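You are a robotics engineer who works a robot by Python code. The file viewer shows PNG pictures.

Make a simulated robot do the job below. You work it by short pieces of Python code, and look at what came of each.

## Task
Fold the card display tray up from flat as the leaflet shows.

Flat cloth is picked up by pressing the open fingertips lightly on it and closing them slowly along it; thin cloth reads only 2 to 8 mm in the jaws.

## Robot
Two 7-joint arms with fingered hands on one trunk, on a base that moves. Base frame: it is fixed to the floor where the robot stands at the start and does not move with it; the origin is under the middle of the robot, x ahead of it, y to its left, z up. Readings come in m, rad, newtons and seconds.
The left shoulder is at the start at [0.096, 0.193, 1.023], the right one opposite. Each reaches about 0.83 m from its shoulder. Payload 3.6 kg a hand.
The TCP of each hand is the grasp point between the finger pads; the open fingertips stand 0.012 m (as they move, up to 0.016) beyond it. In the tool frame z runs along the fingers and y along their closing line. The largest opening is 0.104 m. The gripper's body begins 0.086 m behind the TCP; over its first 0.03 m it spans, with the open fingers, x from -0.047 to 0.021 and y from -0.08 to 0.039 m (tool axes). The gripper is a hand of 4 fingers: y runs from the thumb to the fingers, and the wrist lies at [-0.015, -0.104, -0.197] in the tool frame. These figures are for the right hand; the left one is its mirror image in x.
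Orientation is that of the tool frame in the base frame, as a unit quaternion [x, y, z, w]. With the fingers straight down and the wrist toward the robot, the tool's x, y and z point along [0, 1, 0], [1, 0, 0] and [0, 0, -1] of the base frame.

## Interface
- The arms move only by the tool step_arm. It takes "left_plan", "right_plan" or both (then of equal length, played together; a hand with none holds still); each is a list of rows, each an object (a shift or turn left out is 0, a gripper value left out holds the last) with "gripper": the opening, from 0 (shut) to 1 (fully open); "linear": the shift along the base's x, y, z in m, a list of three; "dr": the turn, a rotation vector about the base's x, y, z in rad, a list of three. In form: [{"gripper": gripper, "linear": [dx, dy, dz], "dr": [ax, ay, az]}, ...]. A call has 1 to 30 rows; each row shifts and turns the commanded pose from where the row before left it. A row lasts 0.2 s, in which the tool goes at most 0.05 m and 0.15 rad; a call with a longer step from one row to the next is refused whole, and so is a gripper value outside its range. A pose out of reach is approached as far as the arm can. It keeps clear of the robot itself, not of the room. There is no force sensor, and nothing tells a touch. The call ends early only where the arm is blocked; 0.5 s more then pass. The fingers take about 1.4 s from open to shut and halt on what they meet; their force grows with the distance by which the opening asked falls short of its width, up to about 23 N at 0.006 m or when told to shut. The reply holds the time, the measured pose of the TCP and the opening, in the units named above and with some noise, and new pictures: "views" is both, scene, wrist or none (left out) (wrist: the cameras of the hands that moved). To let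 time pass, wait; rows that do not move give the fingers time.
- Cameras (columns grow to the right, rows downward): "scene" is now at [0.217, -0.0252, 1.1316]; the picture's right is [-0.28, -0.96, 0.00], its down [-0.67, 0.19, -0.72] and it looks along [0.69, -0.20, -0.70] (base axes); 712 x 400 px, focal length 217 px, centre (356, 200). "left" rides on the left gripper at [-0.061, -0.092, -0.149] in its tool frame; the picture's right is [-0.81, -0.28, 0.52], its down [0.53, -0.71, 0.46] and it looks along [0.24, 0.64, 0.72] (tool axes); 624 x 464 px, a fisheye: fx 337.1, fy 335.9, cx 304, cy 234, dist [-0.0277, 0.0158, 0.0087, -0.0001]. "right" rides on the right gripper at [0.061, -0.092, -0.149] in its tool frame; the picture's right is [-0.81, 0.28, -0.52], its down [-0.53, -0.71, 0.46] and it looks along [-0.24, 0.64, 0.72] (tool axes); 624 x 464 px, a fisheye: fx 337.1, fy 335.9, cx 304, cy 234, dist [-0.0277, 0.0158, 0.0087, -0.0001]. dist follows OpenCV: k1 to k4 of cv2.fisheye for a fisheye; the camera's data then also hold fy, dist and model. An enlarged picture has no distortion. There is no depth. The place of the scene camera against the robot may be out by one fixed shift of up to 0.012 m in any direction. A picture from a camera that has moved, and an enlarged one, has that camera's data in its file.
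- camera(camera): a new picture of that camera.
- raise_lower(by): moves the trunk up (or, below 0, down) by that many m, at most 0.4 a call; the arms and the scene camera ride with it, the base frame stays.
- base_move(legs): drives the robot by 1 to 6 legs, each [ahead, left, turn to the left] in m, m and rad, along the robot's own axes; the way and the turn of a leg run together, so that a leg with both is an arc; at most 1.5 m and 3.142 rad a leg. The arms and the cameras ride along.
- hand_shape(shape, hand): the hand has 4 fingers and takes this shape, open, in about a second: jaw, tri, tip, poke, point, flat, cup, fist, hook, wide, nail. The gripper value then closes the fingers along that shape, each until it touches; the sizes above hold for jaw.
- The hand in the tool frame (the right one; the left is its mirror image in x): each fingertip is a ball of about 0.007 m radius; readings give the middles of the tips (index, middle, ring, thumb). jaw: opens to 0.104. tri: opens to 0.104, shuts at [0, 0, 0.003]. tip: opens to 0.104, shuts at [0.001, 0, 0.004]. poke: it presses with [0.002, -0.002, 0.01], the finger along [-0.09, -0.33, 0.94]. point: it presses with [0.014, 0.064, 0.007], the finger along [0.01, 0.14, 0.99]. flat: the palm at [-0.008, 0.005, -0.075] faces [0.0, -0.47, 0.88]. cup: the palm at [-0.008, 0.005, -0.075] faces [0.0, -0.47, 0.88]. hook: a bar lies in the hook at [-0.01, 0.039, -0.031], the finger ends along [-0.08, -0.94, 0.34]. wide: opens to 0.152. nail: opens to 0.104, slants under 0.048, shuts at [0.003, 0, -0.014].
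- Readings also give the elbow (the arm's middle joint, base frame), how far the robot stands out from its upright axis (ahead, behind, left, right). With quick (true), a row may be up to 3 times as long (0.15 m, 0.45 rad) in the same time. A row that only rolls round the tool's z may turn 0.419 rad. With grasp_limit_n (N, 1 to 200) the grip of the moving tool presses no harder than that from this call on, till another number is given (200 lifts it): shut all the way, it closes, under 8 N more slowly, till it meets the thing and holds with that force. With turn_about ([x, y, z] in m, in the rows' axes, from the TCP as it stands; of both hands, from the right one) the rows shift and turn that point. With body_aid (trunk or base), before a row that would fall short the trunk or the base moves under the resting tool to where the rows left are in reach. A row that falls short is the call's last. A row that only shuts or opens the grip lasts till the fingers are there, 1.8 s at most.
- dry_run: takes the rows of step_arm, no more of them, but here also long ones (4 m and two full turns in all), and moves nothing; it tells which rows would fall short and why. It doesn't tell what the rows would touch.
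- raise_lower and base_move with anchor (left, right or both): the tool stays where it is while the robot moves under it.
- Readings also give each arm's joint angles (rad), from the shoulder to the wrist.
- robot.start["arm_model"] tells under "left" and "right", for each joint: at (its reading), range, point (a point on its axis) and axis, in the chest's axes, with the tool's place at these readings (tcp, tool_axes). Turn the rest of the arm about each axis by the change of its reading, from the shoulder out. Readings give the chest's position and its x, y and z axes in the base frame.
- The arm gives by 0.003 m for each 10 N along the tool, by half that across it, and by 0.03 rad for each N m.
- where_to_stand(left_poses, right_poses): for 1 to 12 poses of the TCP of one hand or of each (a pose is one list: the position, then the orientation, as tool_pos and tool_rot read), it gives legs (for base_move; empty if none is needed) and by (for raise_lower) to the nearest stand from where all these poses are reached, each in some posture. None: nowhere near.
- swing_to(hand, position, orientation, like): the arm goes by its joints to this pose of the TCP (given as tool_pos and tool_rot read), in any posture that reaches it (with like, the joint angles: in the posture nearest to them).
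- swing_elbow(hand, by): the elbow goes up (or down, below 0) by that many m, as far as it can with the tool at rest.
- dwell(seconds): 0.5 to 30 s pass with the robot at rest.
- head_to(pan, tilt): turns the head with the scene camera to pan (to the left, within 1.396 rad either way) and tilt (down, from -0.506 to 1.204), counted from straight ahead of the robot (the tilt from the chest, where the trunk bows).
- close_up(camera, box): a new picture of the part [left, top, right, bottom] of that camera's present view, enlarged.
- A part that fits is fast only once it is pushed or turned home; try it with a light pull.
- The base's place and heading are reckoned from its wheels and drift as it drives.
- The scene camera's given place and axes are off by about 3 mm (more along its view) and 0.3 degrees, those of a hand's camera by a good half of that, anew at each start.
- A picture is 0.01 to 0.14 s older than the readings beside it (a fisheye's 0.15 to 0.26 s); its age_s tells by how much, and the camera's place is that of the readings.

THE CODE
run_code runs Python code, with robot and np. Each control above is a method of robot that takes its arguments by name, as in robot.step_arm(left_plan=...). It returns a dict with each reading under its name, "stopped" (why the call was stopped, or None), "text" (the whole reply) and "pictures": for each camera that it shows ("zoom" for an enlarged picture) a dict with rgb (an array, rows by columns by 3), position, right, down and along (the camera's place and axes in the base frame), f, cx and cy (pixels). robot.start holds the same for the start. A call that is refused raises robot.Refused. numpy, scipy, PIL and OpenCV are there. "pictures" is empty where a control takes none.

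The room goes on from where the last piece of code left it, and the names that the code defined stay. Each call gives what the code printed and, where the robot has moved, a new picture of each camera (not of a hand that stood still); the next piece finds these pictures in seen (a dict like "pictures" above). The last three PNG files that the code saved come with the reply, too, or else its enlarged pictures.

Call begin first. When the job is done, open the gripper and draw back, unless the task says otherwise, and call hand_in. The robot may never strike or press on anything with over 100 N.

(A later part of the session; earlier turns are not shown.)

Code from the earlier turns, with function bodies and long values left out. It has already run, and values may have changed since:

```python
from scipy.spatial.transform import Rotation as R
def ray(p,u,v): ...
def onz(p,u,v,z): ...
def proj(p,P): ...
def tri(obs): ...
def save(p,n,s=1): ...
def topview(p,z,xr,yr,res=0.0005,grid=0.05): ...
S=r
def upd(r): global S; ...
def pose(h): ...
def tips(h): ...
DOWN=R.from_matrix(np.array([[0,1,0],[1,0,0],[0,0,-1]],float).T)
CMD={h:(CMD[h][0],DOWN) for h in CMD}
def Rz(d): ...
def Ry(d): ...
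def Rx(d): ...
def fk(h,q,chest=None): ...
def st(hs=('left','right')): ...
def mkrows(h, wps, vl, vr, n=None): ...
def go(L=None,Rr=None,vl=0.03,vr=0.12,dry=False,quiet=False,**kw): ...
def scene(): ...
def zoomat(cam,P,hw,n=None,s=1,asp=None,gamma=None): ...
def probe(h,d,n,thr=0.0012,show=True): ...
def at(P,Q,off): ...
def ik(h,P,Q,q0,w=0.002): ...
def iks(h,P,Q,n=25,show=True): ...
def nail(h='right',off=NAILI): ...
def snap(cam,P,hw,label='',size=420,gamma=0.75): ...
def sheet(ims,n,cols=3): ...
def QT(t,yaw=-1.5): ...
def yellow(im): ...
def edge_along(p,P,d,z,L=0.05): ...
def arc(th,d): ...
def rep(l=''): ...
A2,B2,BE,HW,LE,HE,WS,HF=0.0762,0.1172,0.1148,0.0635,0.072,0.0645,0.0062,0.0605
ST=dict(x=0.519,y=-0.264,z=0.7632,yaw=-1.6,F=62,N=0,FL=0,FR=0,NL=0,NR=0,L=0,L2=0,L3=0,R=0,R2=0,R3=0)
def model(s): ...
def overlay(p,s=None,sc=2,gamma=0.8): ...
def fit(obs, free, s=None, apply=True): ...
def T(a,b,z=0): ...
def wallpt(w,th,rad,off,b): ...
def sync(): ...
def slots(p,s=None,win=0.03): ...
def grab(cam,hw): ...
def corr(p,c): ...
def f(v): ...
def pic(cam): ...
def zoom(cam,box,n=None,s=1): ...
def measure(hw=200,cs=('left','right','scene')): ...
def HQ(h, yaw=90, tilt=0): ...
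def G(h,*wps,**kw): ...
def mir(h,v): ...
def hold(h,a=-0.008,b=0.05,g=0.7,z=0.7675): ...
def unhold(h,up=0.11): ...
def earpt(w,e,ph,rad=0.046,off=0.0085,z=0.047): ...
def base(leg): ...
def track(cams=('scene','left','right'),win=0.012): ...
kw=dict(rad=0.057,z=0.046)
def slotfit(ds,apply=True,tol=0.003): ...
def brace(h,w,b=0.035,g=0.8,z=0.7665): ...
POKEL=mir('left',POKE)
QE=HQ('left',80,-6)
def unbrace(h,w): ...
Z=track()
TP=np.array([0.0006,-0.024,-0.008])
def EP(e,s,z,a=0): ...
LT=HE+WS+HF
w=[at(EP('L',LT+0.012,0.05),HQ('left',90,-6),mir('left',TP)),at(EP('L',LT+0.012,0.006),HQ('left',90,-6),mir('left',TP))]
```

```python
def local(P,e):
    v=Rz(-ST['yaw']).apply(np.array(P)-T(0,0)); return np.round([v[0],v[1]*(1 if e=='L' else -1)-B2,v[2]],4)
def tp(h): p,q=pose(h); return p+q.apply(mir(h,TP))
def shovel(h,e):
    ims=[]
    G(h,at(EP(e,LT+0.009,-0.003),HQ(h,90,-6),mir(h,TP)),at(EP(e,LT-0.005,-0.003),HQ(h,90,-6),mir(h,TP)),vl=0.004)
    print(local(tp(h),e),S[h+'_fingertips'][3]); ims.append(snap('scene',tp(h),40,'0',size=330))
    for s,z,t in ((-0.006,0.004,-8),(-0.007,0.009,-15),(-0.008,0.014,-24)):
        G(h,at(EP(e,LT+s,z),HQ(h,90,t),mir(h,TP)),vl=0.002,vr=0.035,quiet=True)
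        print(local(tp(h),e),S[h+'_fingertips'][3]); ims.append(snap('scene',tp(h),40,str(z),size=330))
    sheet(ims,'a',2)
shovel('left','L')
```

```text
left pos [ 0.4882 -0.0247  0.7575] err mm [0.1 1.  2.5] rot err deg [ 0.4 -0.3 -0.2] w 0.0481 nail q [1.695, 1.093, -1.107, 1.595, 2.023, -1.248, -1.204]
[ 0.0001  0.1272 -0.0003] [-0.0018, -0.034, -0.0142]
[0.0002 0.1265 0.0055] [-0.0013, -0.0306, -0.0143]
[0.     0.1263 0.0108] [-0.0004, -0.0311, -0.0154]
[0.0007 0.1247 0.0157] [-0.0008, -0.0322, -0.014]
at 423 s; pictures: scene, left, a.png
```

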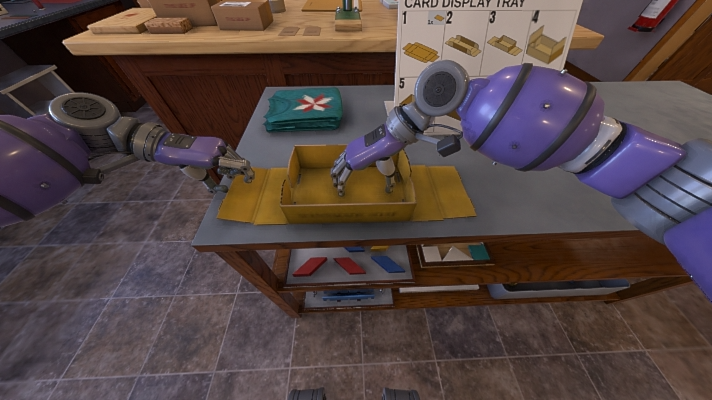

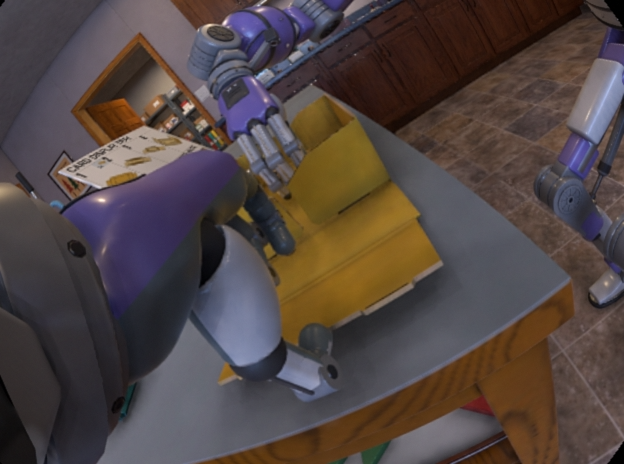

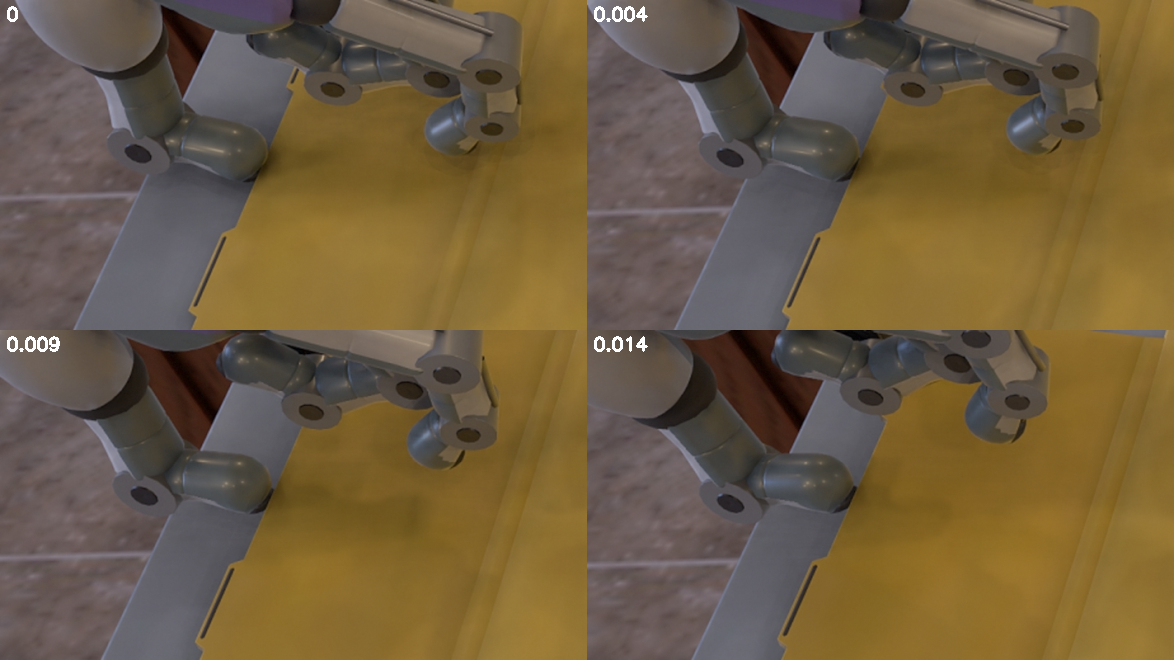

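```python
def shovel2(h,e,steps=((-0.010,0.019,-33),(-0.014,0.024,-40),(-0.020,0.028,-42),(-0.027,0.031,-42))):
    ims=[]
    for s,z,t in steps:
        G(h,at(EP(e,LT+s,z),HQ(h,90,t),mir(h,TP)),vl=0.002,vr=0.035,quiet=True)
        print(local(tp(h),e),S[h+'_fingertips'][3]); ims.append(snap('scene',tp(h),50,str(z),size=330))
    sheet(ims,'a',2)
shovel2('left','L')
```

```text
[0.0005 0.1236 0.0225] [-0.0006, -0.0312, -0.0157]
[0.0016 0.1197 0.0294] [-0.0006, -0.0312, -0.0157]
[0.0004 0.1177 0.034 ] [-0.0013, -0.032, -0.0144]
[0.     0.102  0.0338] [-0.0003, -0.0314, -0.0137]
at 429 s; pictures: scene, left, a.png
```

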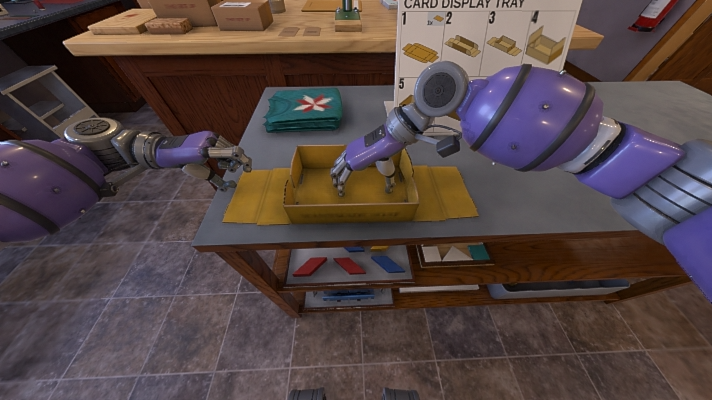

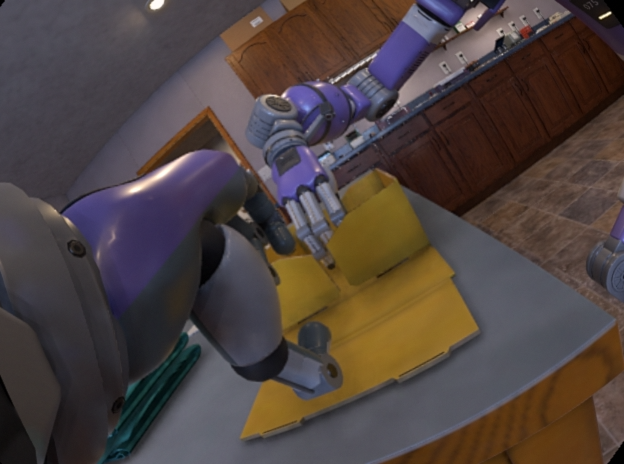

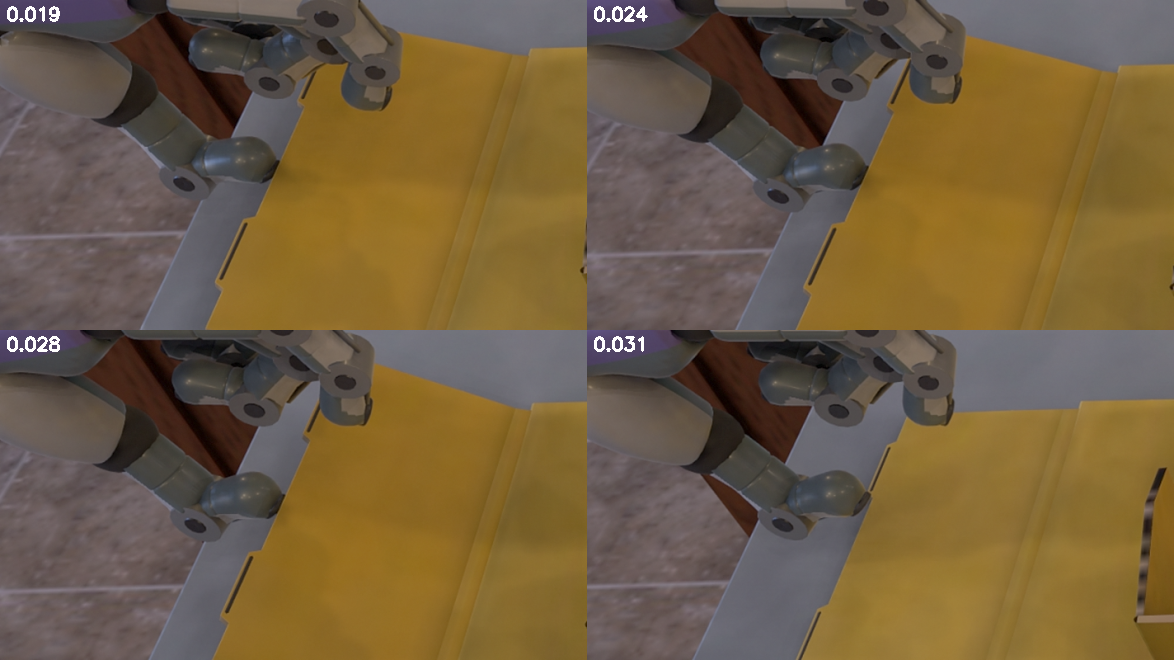

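```python
G('left',(CMD['left'][0]+[0,0.03,0.08],HQ('left',90,-20)),([0.52,-0.03,0.90],Rz(-75)*DOWN),quiet=True)
unhold('right',0.11)
G('right',([0.54,-0.33,0.89],Rz(30)*DOWN,0.4),quiet=True)
upd(robot.hand_shape(shape='flat',hand='left'))
ST['y']-=0.008; Z=track(win=0.02); save(overlay(Z['scene']),'b'); print(S['left_fingertips'])
FLAT=np.array([-0.0112,0.1067,-0.0199])
def tipped(P,Q,deg):
    # pose carried along when the tray tips about its near crease
    Rm=R.from_rotvec(Rz(ST['yaw']).apply([0,-np.radians(deg),0])); o=T(-A2,0,-0.002)
    return (o+Rm.apply(np.array(P)-o),Rm*Q)
Qg=Rz(ST['yaw'])*Ry(8)*DOWN; Pg=T(A2+0.0012,0,0.043)
G('right',(Pg+[0,0,0.06],Qg),(Pg,Qg),tipped(Pg,Qg,13),dry=True)
wf=[at(EP('L',LT+0.016,0.06,0.02),HQ('left',90,-3),mir('left',FLAT)),at(EP('L',LT+0.016,0.0075,0.02),HQ('left',90,-3),mir('left',FLAT))]
G('left',*wf,at(EP('L',LT-0.02,0.0075,0.02),HQ('left',90,-3),mir('left',FLAT)),at(EP('L',0.009,0.05,0.01),HQ('left',90,-3),mir('left',FLAT)),dry=True)
```

```text
pose [ 0.4982 -0.2501] 2.03 n 6 of 7 max res 0.7
[[-0.0123, 0.0957, -0.0252], [0.0108, 0.1061, -0.0185], [0.0316, 0.0967, -0.023], [-0.0408, 0.0564, -0.0458]]
9 every row is in reach
right fingertips at the last pose, as now bent (base frame): [[0.588, -0.242, 0.838], [0.589, -0.259, 0.838], [0.59, -0.275, 0.842], [0.533, -0.249, 0.834]]
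15 every row is in reach
left fingertips at the last pose, as now bent (base frame): [[0.481, -0.115, 0.82], [0.504, -0.124, 0.814], [0.525, -0.114, 0.818], [0.451, -0.075, 0.839]]
at 438 s; pictures: scene, right, left, b.png
```

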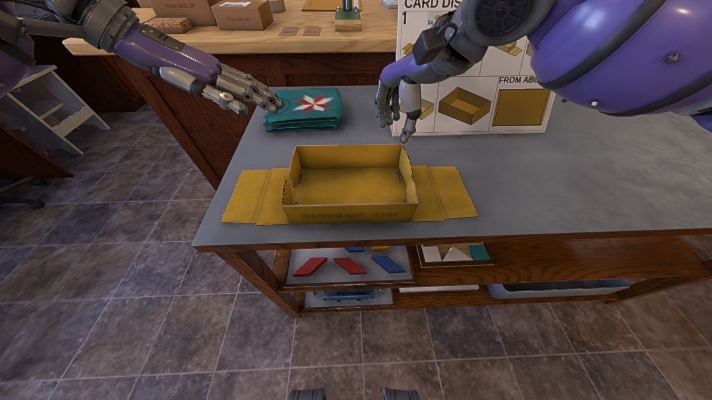

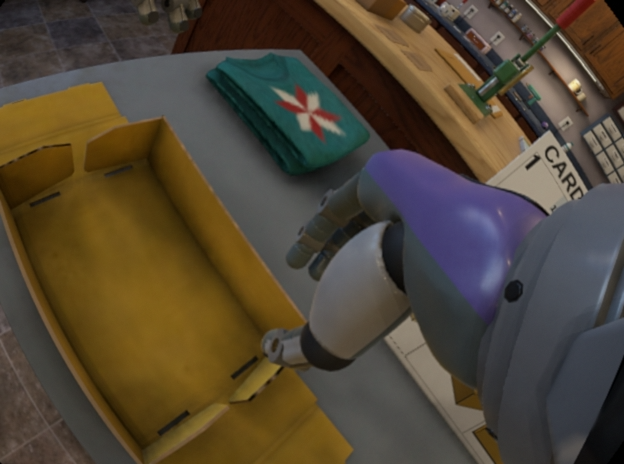

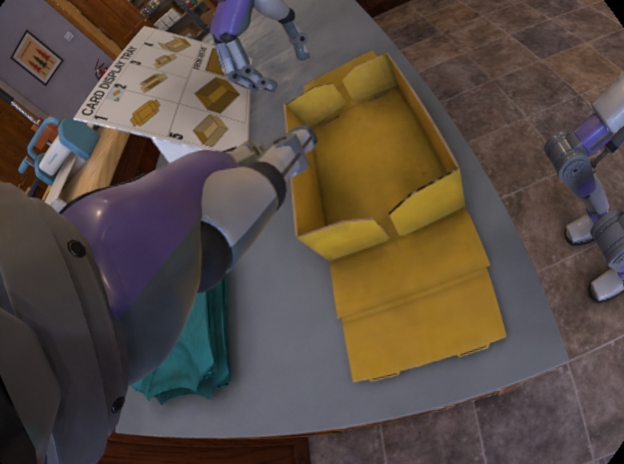

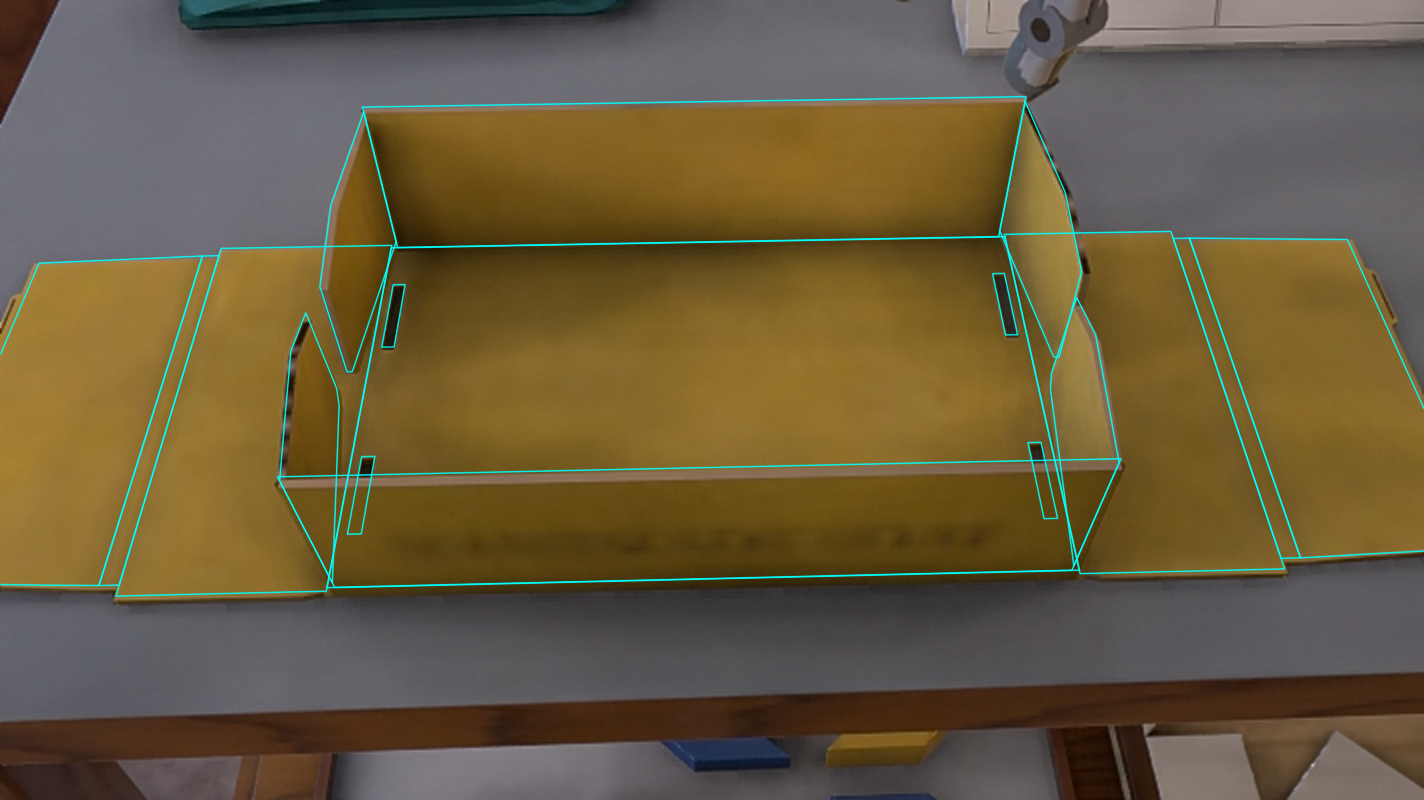

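```python
go(Rr=[(Pg+[0,0,0.06],Qg,0.35),(Pg,Qg)],L=[wf[0]],vl=0.015)
G('left',wf[1],vl=0.01)
go(Rr=(None,None,0.0),grasp_limit_n=10); upd(robot.dwell(seconds=0.8)); print(S['right_grip_width'],S['right_fingertips'])
G('right',*[tipped(Pg,Qg,d) for d in (4,9,14)],vl=0.005)
save(overlay(zoomat('scene',T(0,0.1),125)),'a'); save(pic('left'),'b',1.5)
```

```text
left pos [0.4942 0.1185 0.7996] err mm [ 0.2 -1.4  1.6] rot err deg [ 0.3 -0.2 -0.2] w 0.0001 flat q [1.775, 1.152, -1.007, 1.225, 2.046, -1.607, -1.482]
right pos [ 0.5754 -0.2479  0.807 ] err mm [-0.2 -0.5  0.6] rot err deg [-0.   0.1  0. ] w 0.0383 jaw q [2.135, 0.337, -1.484, 1.587, 1.025, -1.456, 1.225]
left pos [0.4942 0.119  0.7476] err mm [ 0.2 -0.9  2.1] rot err deg [ 0.3 -0.2 -0.2] w 0.0001 flat q [1.67, 1.124, -1.009, 1.18, 2.035, -1.531, -1.571]
right pos [ 0.5754 -0.2479  0.8072] err mm [-0.2 -0.5  0.8] rot err deg [-0.   0.1  0. ] w 0.0 jaw q [2.135, 0.337, -1.482, 1.587, 1.025, -1.456, 1.223]
0.0 [[0.0056, 0.0047, 0.0026], [-0.0108, 0.0028, 0.0036], [-0.0269, 0.0021, -0.0002], [0.0004, -0.009, 0.0029]]
right pos [ 0.5584 -0.2484  0.8437] err mm [-1.8 -0.5  1.4] rot err deg [-0.2  0.1 -0.6] w 0.0 jaw q [2.168, 0.405, -1.499, 1.869, 0.806, -1.529, 1.428]
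at 449 s; pictures: scene, right, left, a.png, b.png
```

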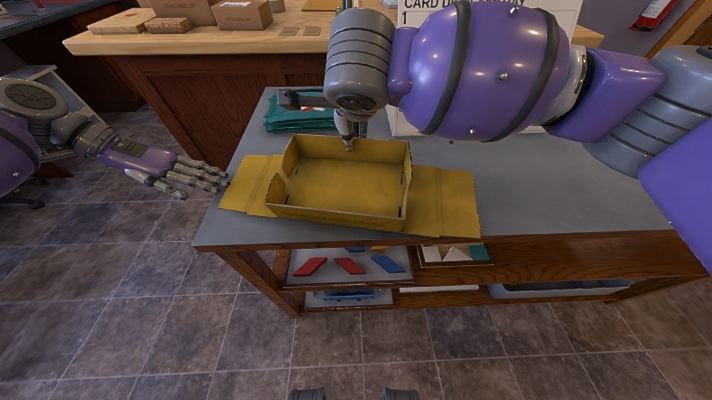

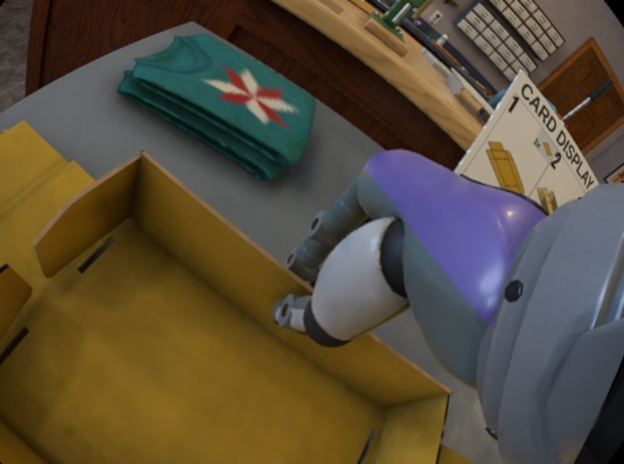

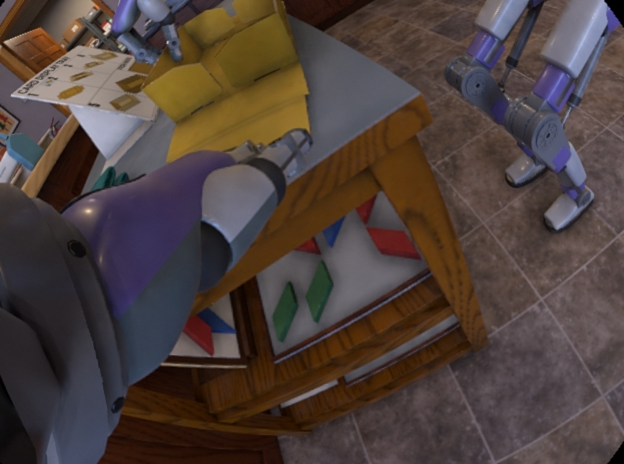

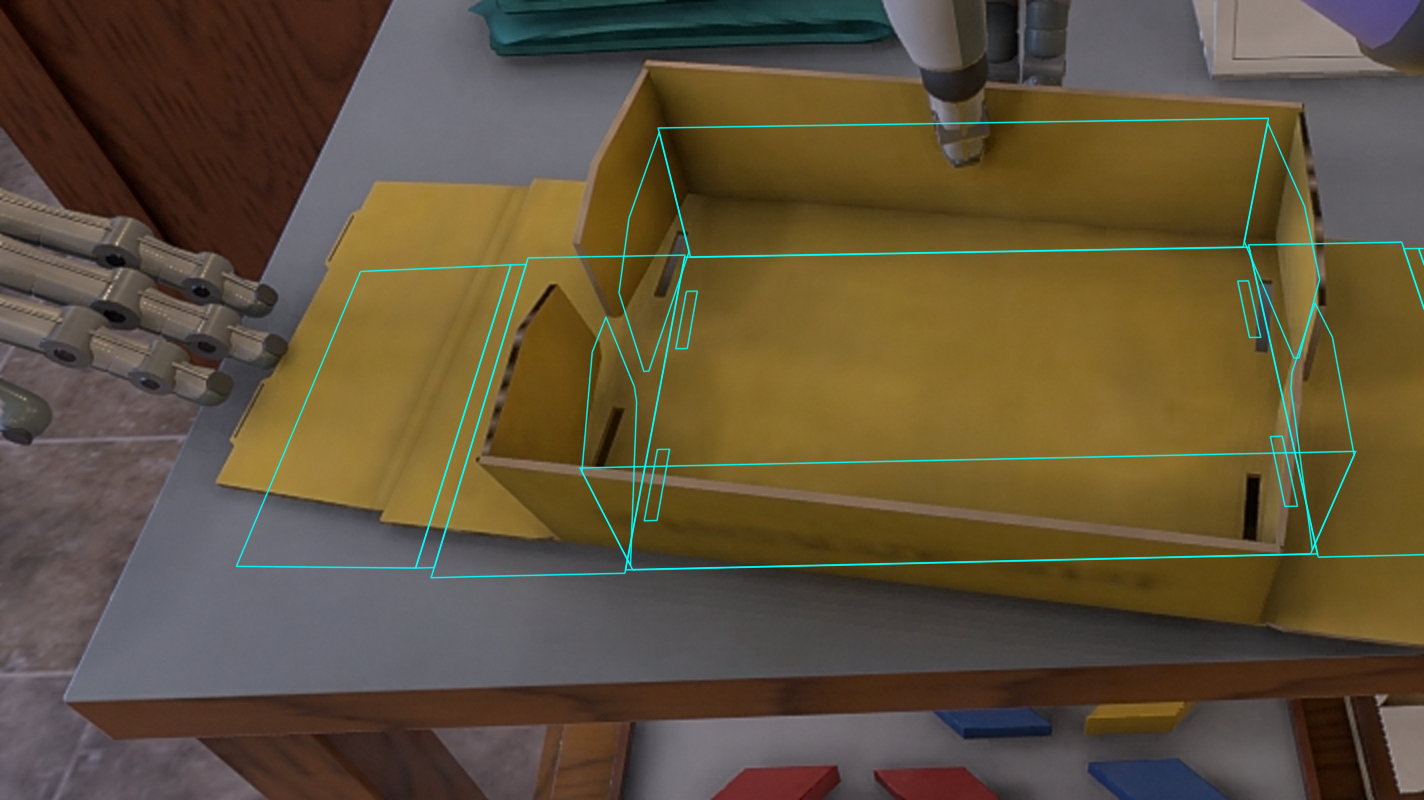

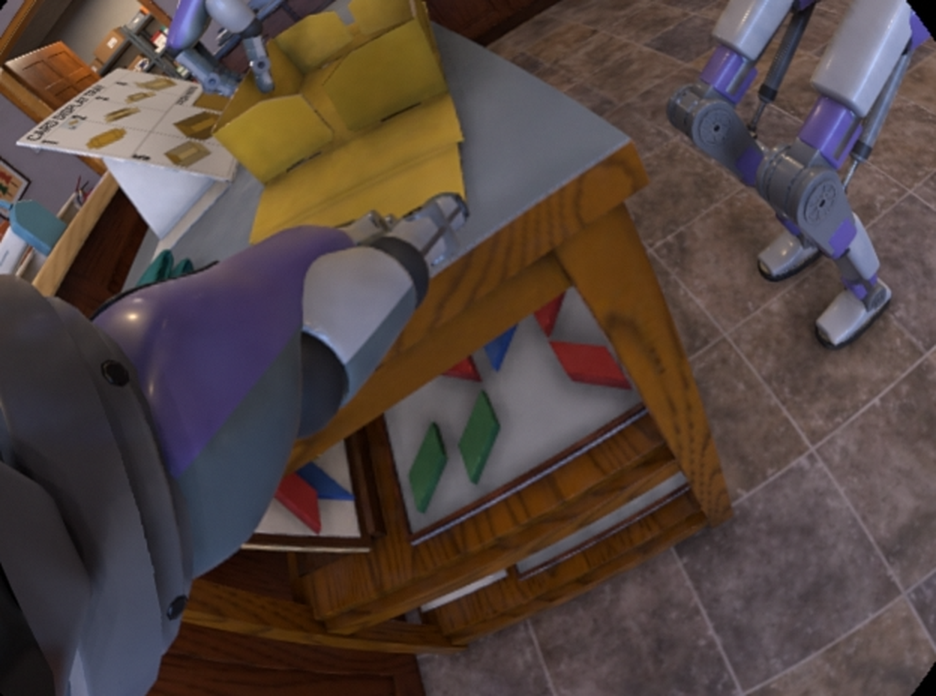

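```python
model0=model
def model(s):
    s2=dict(s,x=0,y=0,z=0,yaw=0); pts,polys=model0(s2)
    Rm=Rz(s['yaw'])*Ry(s.get('pitch',0))*Rx(s.get('roll',0)); c=np.array([s['x'],s['y'],s['z']])
    return {k:Rm.apply(v)+c for k,v in pts.items()},polys
ST.update(pitch=0,roll=0); ST0=dict(ST)
zs=zoomat('scene',T(0,0.1),125); pr=pic('right')
s1=fit([(zs,2,{'wFL':(649,64),'wFR':(1301,105),'wNL':(483,459),'wNR':(1280,546),'sFL':(671,264),'sNR':(1252,507),'sFR':(1264,316),'L3F':(376,183),'L3N':(218,482),'LN':(381,520)}),
        (pr,1,{'sFL':(96,255),'wFL':(141,154),'wFR':(447,394),'L3F':(23,122)})],['x','y','z','yaw','pitch','roll','L'],apply=False)
save(overlay(zs,s1),'a'); pts,_=model(s1); print(pts['L3F'],pts['L3N'],pts['bNL'],pts['bNR'],tips('left'))
```

```text
{'x': 0.486, 'y': -0.2401, 'z': 0.7848, 'yaw': -8.1347, 'pitch': -8.4453, 'roll': -1.893, 'L': -1.2199} resid mm [-2.   0.5 -0.2  1.8  0.8 -1.9  1.2 -1.7  0.7 -0.7 -0.3  1.6 -0.9 -0.8  0.8 -1.4  0.3  0.3  1.3 -1.2 -0.7  0.3 -2.8  0.6  0.9  0.8 -0.6  0.3]
[ 0.5924 -0.0046  0.7843] [0.453  0.0153 0.7634] [ 0.4285 -0.1135  0.7697] [ 0.3943 -0.3453  0.7774] [[0.4851 0.0243 0.7778]
 [0.5077 0.0142 0.7726]
 [0.5294 0.0236 0.7769]
 [0.4559 0.0629 0.7982]]
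at 449 s; pictures: a.png
```

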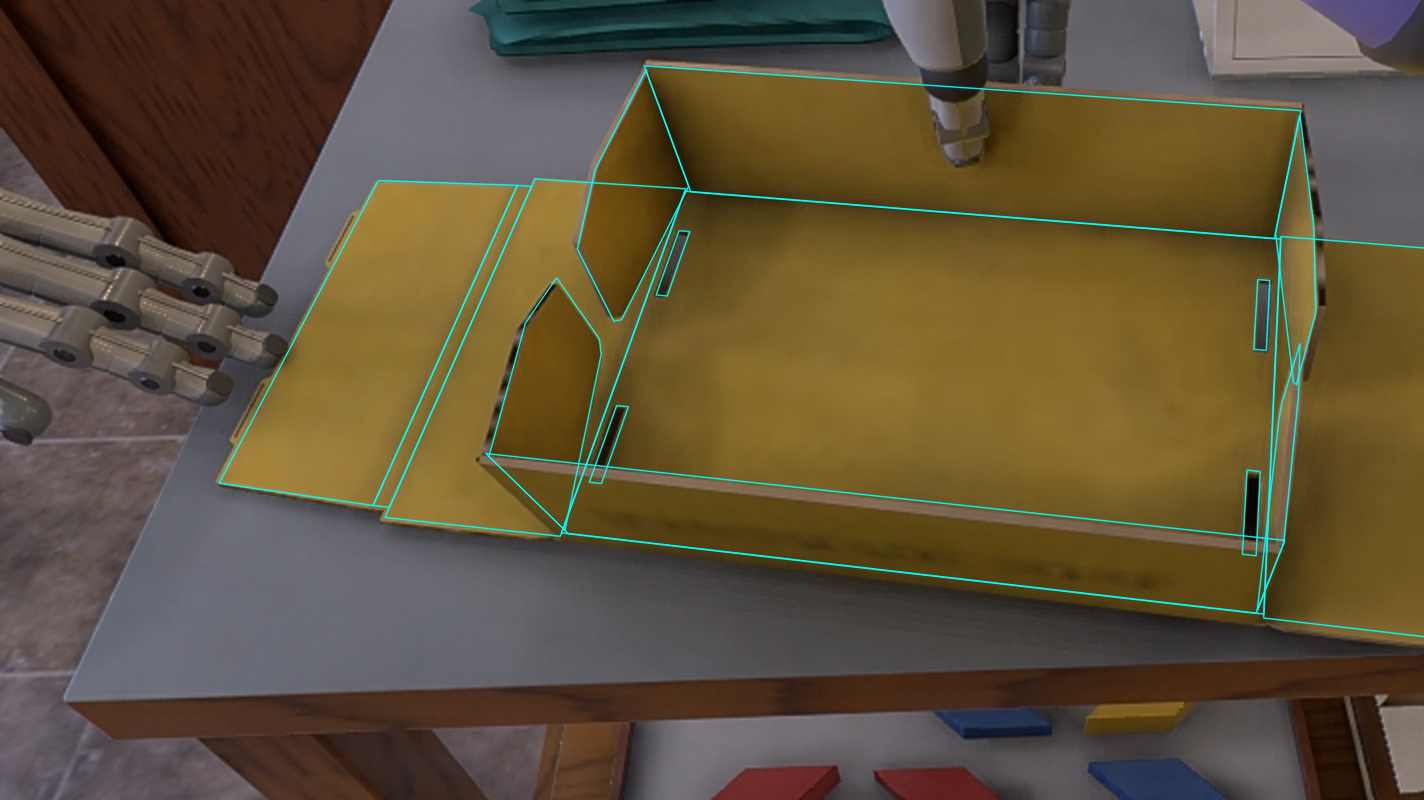

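```python
G('left',(CMD['left'][0]+[0.008,0.010,0],None),vl=0.005,quiet=True)
G('right',(CMD['right'][0]+[0.004,0,0.004],Rz(9)*Rx(4)*CMD['right'][1]),vl=0.003,vr=0.02)
upd(robot.dwell(seconds=0.5))
s2=dict(s1,yaw=1,roll=2,x=0.49,y=-0.252,z=0.789)
zs=zoomat('scene',T(0,0.1),125); save(overlay(zs,s2),'a')
```

```text
right pos [ 0.5634 -0.2481  0.8463] err mm [-0.8 -0.2  0. ] rot err deg [-0.1 -0.  -0.4] w 0.0 jaw q [2.145, 0.496, -1.477, 1.885, 0.843, -1.333, 1.288]
at 453 s; pictures: scene, right, left, a.png
```

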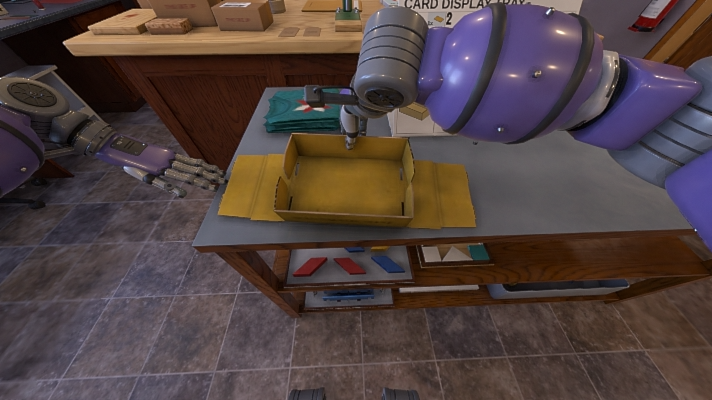

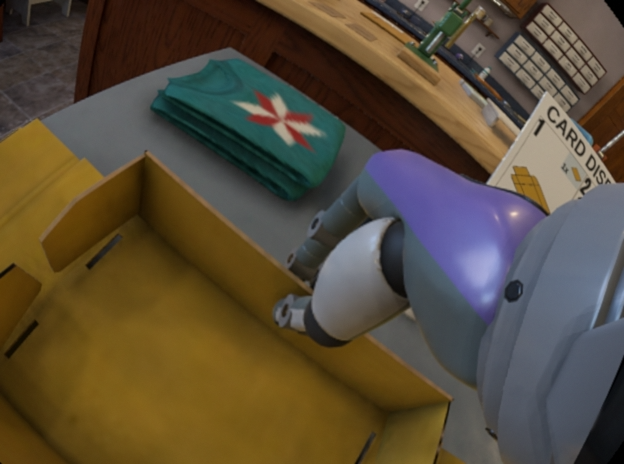

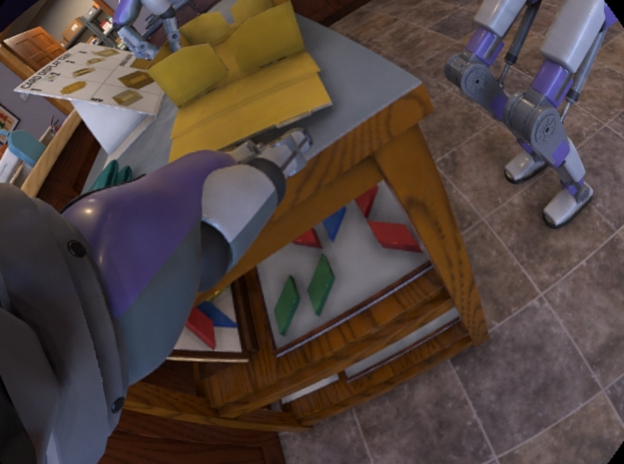

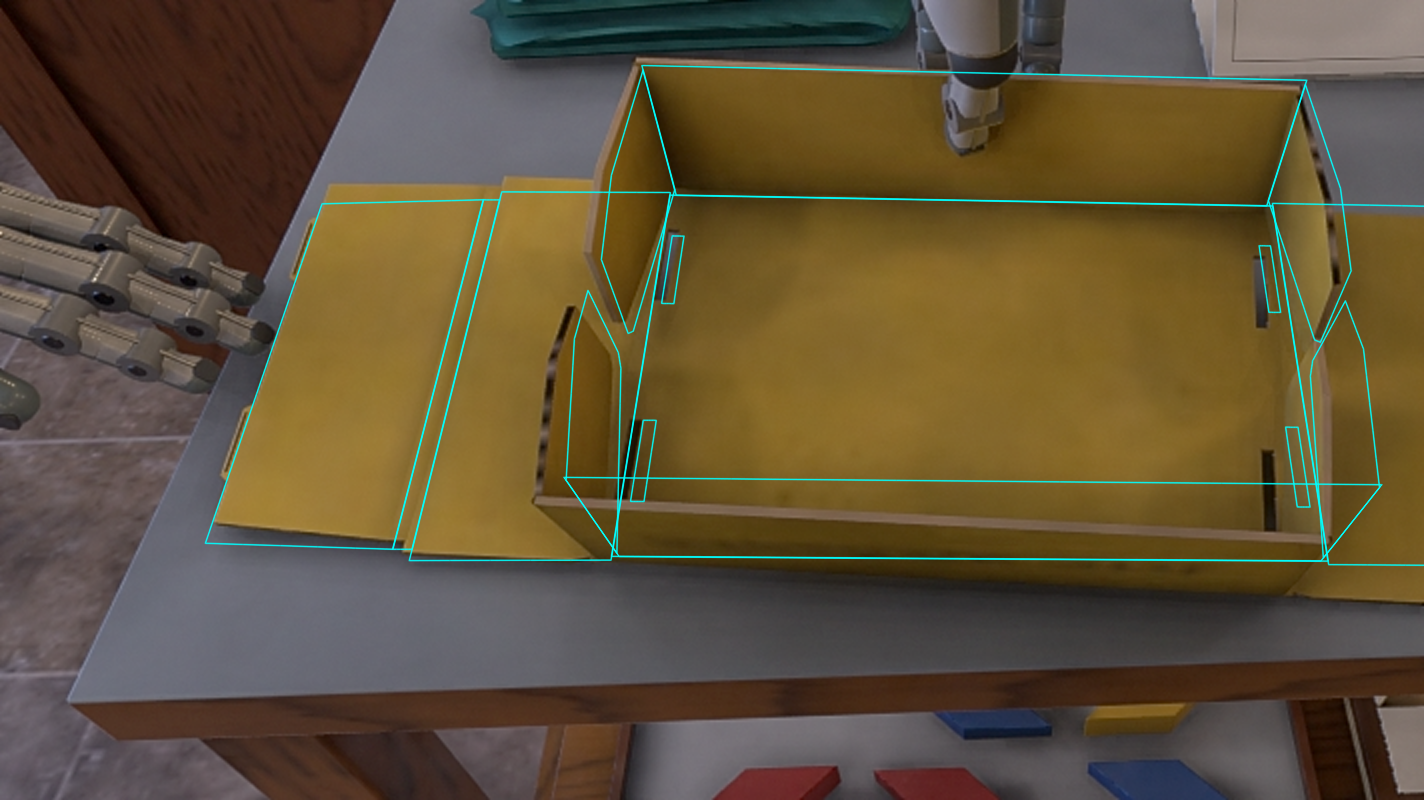

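```python
pr=pic('right'); pl=pic('left')
s2=fit([(zs,2,{'wFL':(637,62),'wFR':(1300,88),'wNL':(538,499),'wNR':(1328,538),'sFL':(668,264),'sNR':(1269,491),'sFR':(1261,292),'L3F':(329,185),'L3N':(216,522),'LN':(403,549)}),
        (pr,1,{'sFL':(104,251),'sNL':(22,339),'wFL':(146,153),'wFR':(450,401),'L3F':(36,119)}),(pl,1,{'L3N':(331,103)})],['x','y','z','yaw','pitch','roll','L'],s=s2,apply=False)
pts,_=model(s2); print(pts['L3F'],pts['L3N'],pts['bNL'],pts['bNR'],pts['R3N'],tips('left'))
```

```text
{'x': 0.4933, 'y': -0.2453, 'z': 0.7824, 'yaw': -2.2502, 'pitch': -13.2223, 'roll': 1.3103, 'L': -1.0398} resid mm [-1.3  1.4 -0.2  3.   0.4 -1.9  0.9 -2.3 -0.3 -1.1 -0.4 -1.8 -1.3 -1.3  1.7 -1.2  0.9 -0.2  1.2 -0.8 -0.3 -0.4 -0.8 -0.1 -4.2  1.  -0.1  3.1  0.8
 -0.6  1.3 -1.1]
[0.5715 0.0002 0.8019] [0.433  0.0056 0.7693] [ 0.4231 -0.1253  0.7676] [ 0.4152 -0.3595  0.7623] [ 0.4156 -0.4908  0.7606] [[0.4928 0.0339 0.7782]
 [0.5163 0.024  0.7721]
 [0.5371 0.0331 0.7773]
 [0.4637 0.0725 0.7987]]
at 453 s; pictures: none, as the robot has not moved
```

```python
G('left',(CMD['left'][0]+[0.012,0,-0.001],None),(CMD['left'][0]+[0.012,-0.044,-0.001],None),vl=0.005)
save(zoomat('scene',T(0,0.15),100),'a',1.5)
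Qd=Rz(11)*Qg
G('right',(Pg+[0,0,0.015],Rz(11)*Ry(-4)*Qg),(Pg+[0,0,0.0],Qd),vl=0.004,vr=0.03)
go(Rr=(None,None,0.35),grasp_limit_n=200); 
G('right',(Pg+[0,0,0.075],None),([0.50,-0.30,0.885],HQ('right',70,0),0.8),vl=0.02)
zs=zoomat('scene',T(0,0.05),135); save(overlay(zs),'b')
```

```text
left pos [0.5146 0.0848 0.7469] err mm [ 0.6 -1.1  2.4] rot err deg [ 0.3 -0.2  0. ] w 0.0001 flat q [1.679, 1.045, -0.997, 1.19, 1.984, -1.503, -1.496]
right pos [ 0.5731 -0.2494  0.8065] err mm [-2.5 -2.   0.1] rot err deg [-0.1 -0.2 -0.2] w 0.0 jaw q [2.131, 0.374, -1.485, 1.599, 1.066, -1.356, 1.033]
right pos [ 0.5734 -0.2487  0.8057] err mm [-2.2 -1.3 -0.7] rot err deg [-0.1 -0.2 -0.2] w 0.034 jaw q [2.129, 0.374, -1.487, 1.599, 1.065, -1.356, 1.035]
right pos [ 0.4974 -0.2998  0.8848] err mm [-2.6  0.2 -0.2] rot err deg [ 0.1 -0.4 -0.1] w 0.0853 jaw q [2.089, 0.723, -1.225, 1.848, 1.642, -1.206, -0.15]
at 463 s; pictures: scene, right, left, a.png, b.png
```

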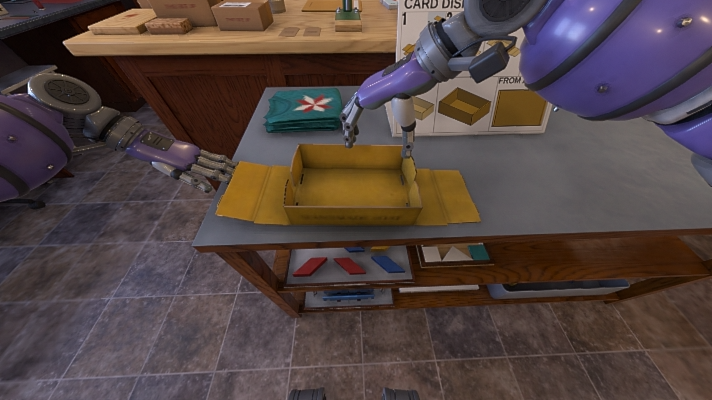

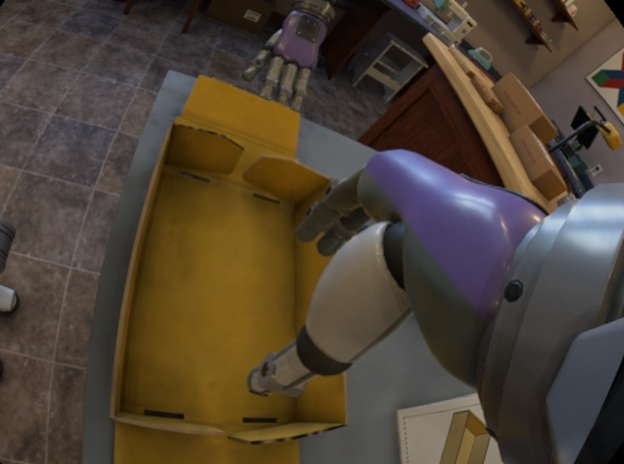

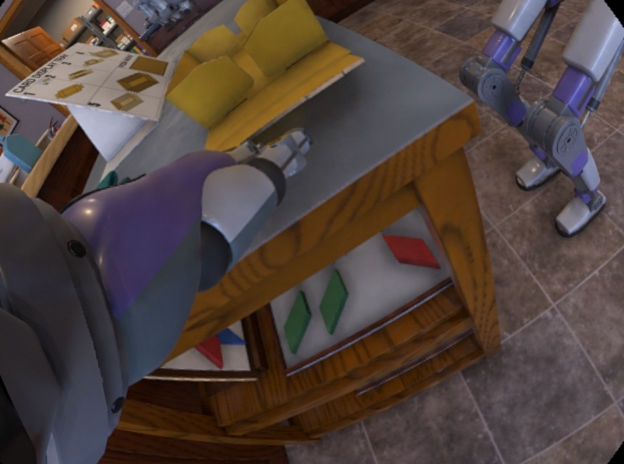

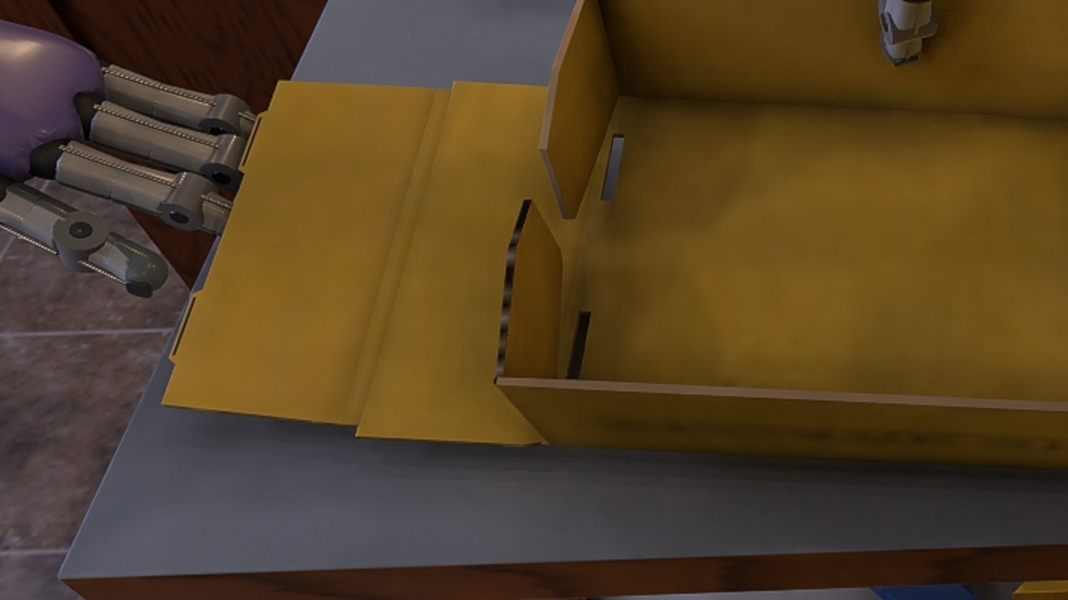

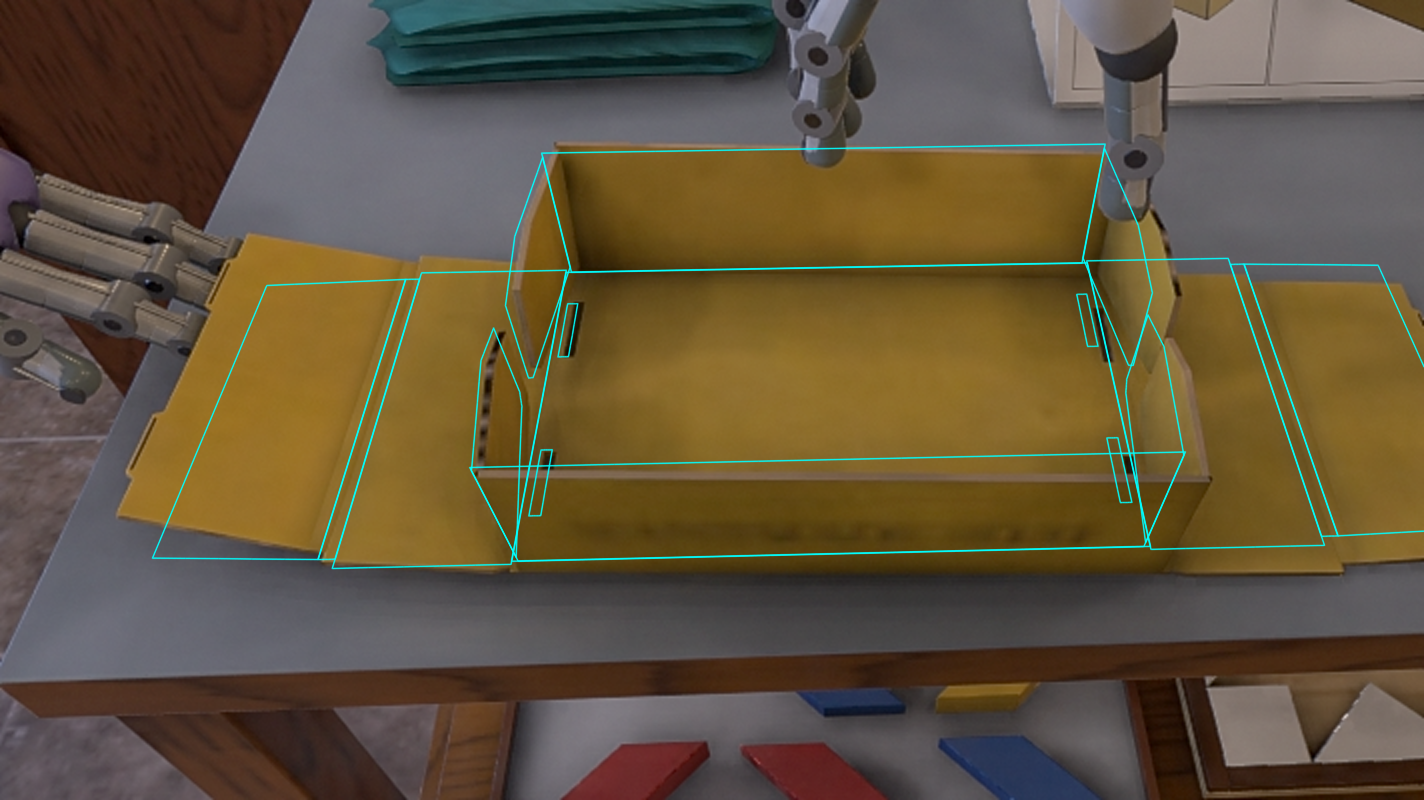

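```python
ST.update(yaw=0,x=0.496,y=-0.256); Z=track(('scene','right'),win=0.015)
hold('right',a=-0.005,b=0.03,g=0.8); Z=track(('scene','right'),win=0.012)
def ft(h): p,q=pose(h); return p+q.apply(mir(h,FLAT))
print(local(ft('left'),'L'))
ims=[]
Qf=HQ('left',90,-5)
for s,z,a in ((0.105,0.007,0.02),(0.092,0.009,0.01),(0.082,0.016,0.005),(0.074,0.025,0.0)):
    G('left',at(EP('L',s,z,a),Qf,mir('left',FLAT)),vl=0.003,quiet=True); print(local(ft('left'),'L'),S['left_fingertips'][1])
    ims.append(snap('scene',EP('L',0.06,0.02),70,str(s),size=350))
sheet(ims,'a',2)
```

```text
pose [ 0.4938 -0.2539] -0.05 n 4 of 6 max res 2.5
right pos [ 0.489  -0.2826  0.7754] err mm [0.2 1.3 7.9] rot err deg [ 0.9 -0.6 -0.2] w 0.0838 jaw q [1.897, 0.648, -1.306, 1.733, 1.663, -1.129, -0.585]
pose [ 0.4903 -0.2566] 1.61 n 5 of 5 max res 1.2
[0.0455 0.118  0.0089]
[0.0205 0.1026 0.0107] [0.0101, 0.1067, -0.0201]
[0.0111 0.0891 0.0111] [0.0111, 0.106, -0.0186]
[0.0056 0.0807 0.0176] [0.0111, 0.106, -0.0186]
[0.0008 0.0728 0.0258] [0.011, 0.1044, -0.0178]
at 476 s; pictures: scene, right, left, a.png
```

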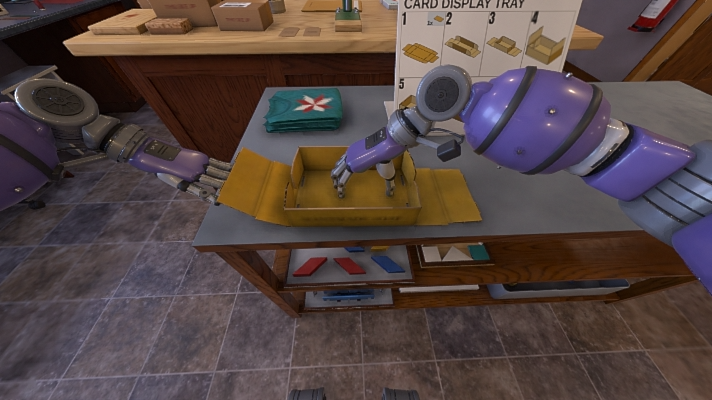

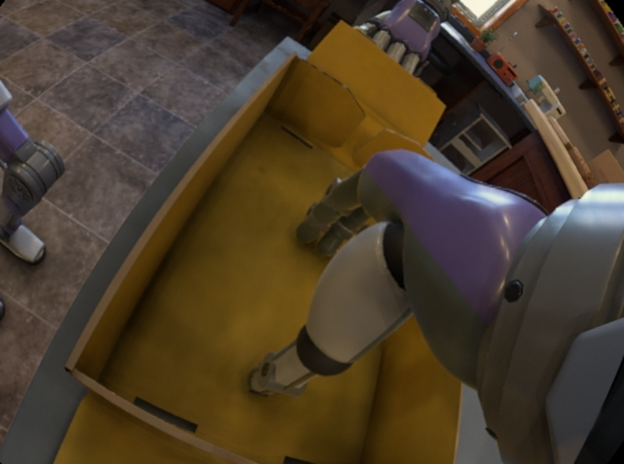

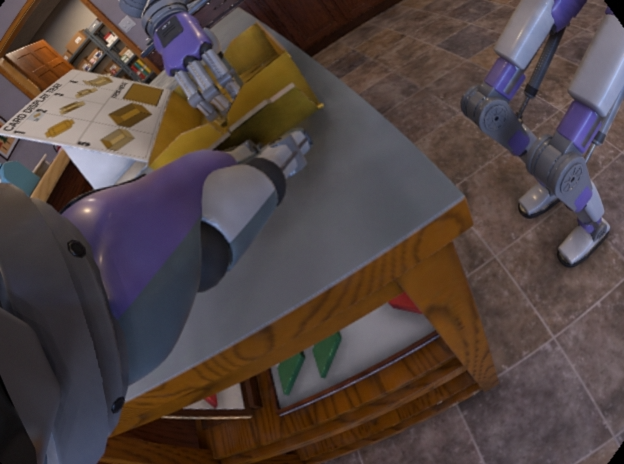

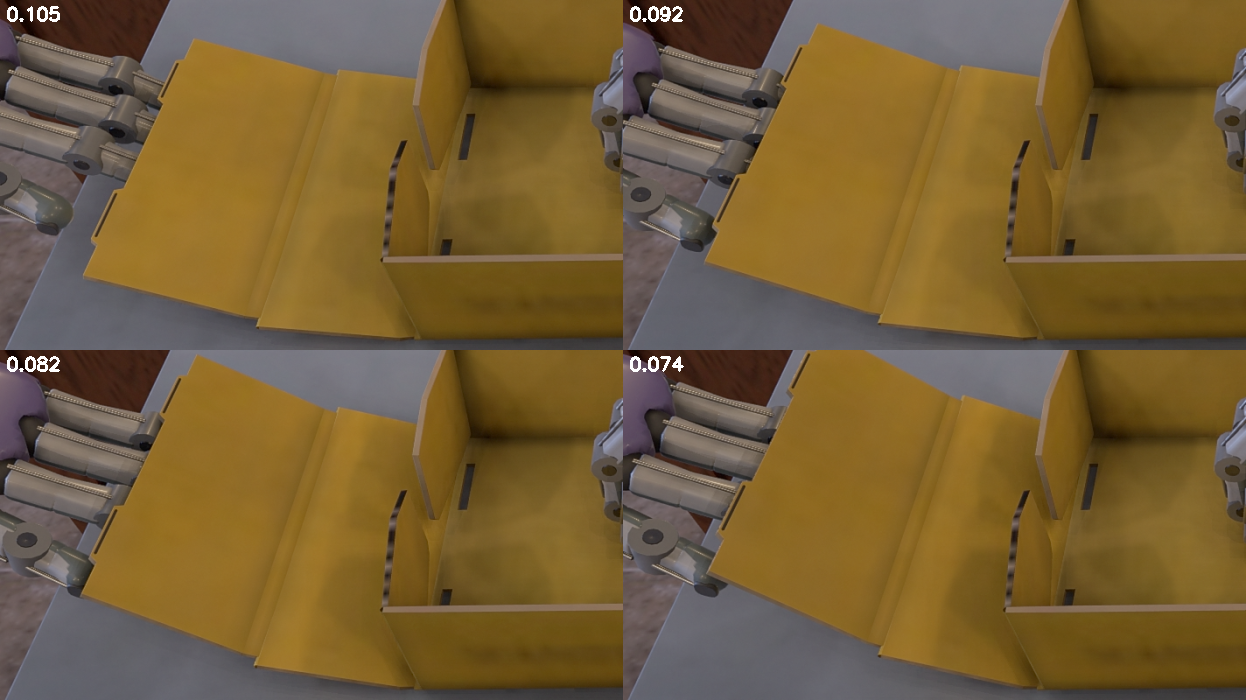

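```python
def endpt(e,th,r,off=0.0085,a=0):
    t=np.radians(th); return EP(e,r*np.cos(t)+off*np.sin(t),r*np.sin(t)-off*np.cos(t)-0.0012,a)
ims=[]
for seg in (((35,0.068),(48,0.058)),((60,0.054),),((74,0.052),),((86,0.052),)):
    G('left',*[at(endpt('L',th,r),Qf,mir('left',FLAT)) for th,r in seg],vl=0.004,quiet=True); print(local(ft('left'),'L'),S['left_fingertips'][1])
    ims.append(snap('scene',EP('L',0.02,0.05),70,str(seg[-1][0]),size=350))
sheet(ims,'a',2)
ST['L']=86; Z=track(('scene','right')); save(overlay(Z['scene']),'b')
```

```text
[0.0002 0.0454 0.038 ] [0.0106, 0.1065, -0.021]
[0.0008 0.0329 0.0428] [0.0107, 0.107, -0.0198]
[0.0007 0.0208 0.0485] [0.0111, 0.1046, -0.0191]
[0.0013 0.012  0.0526] [0.0104, 0.1074, -0.0199]
pose [ 0.4914 -0.2552] 1.15 n 3 of 3 max res 0.7
at 483 s; pictures: scene, left, a.png, b.png
```

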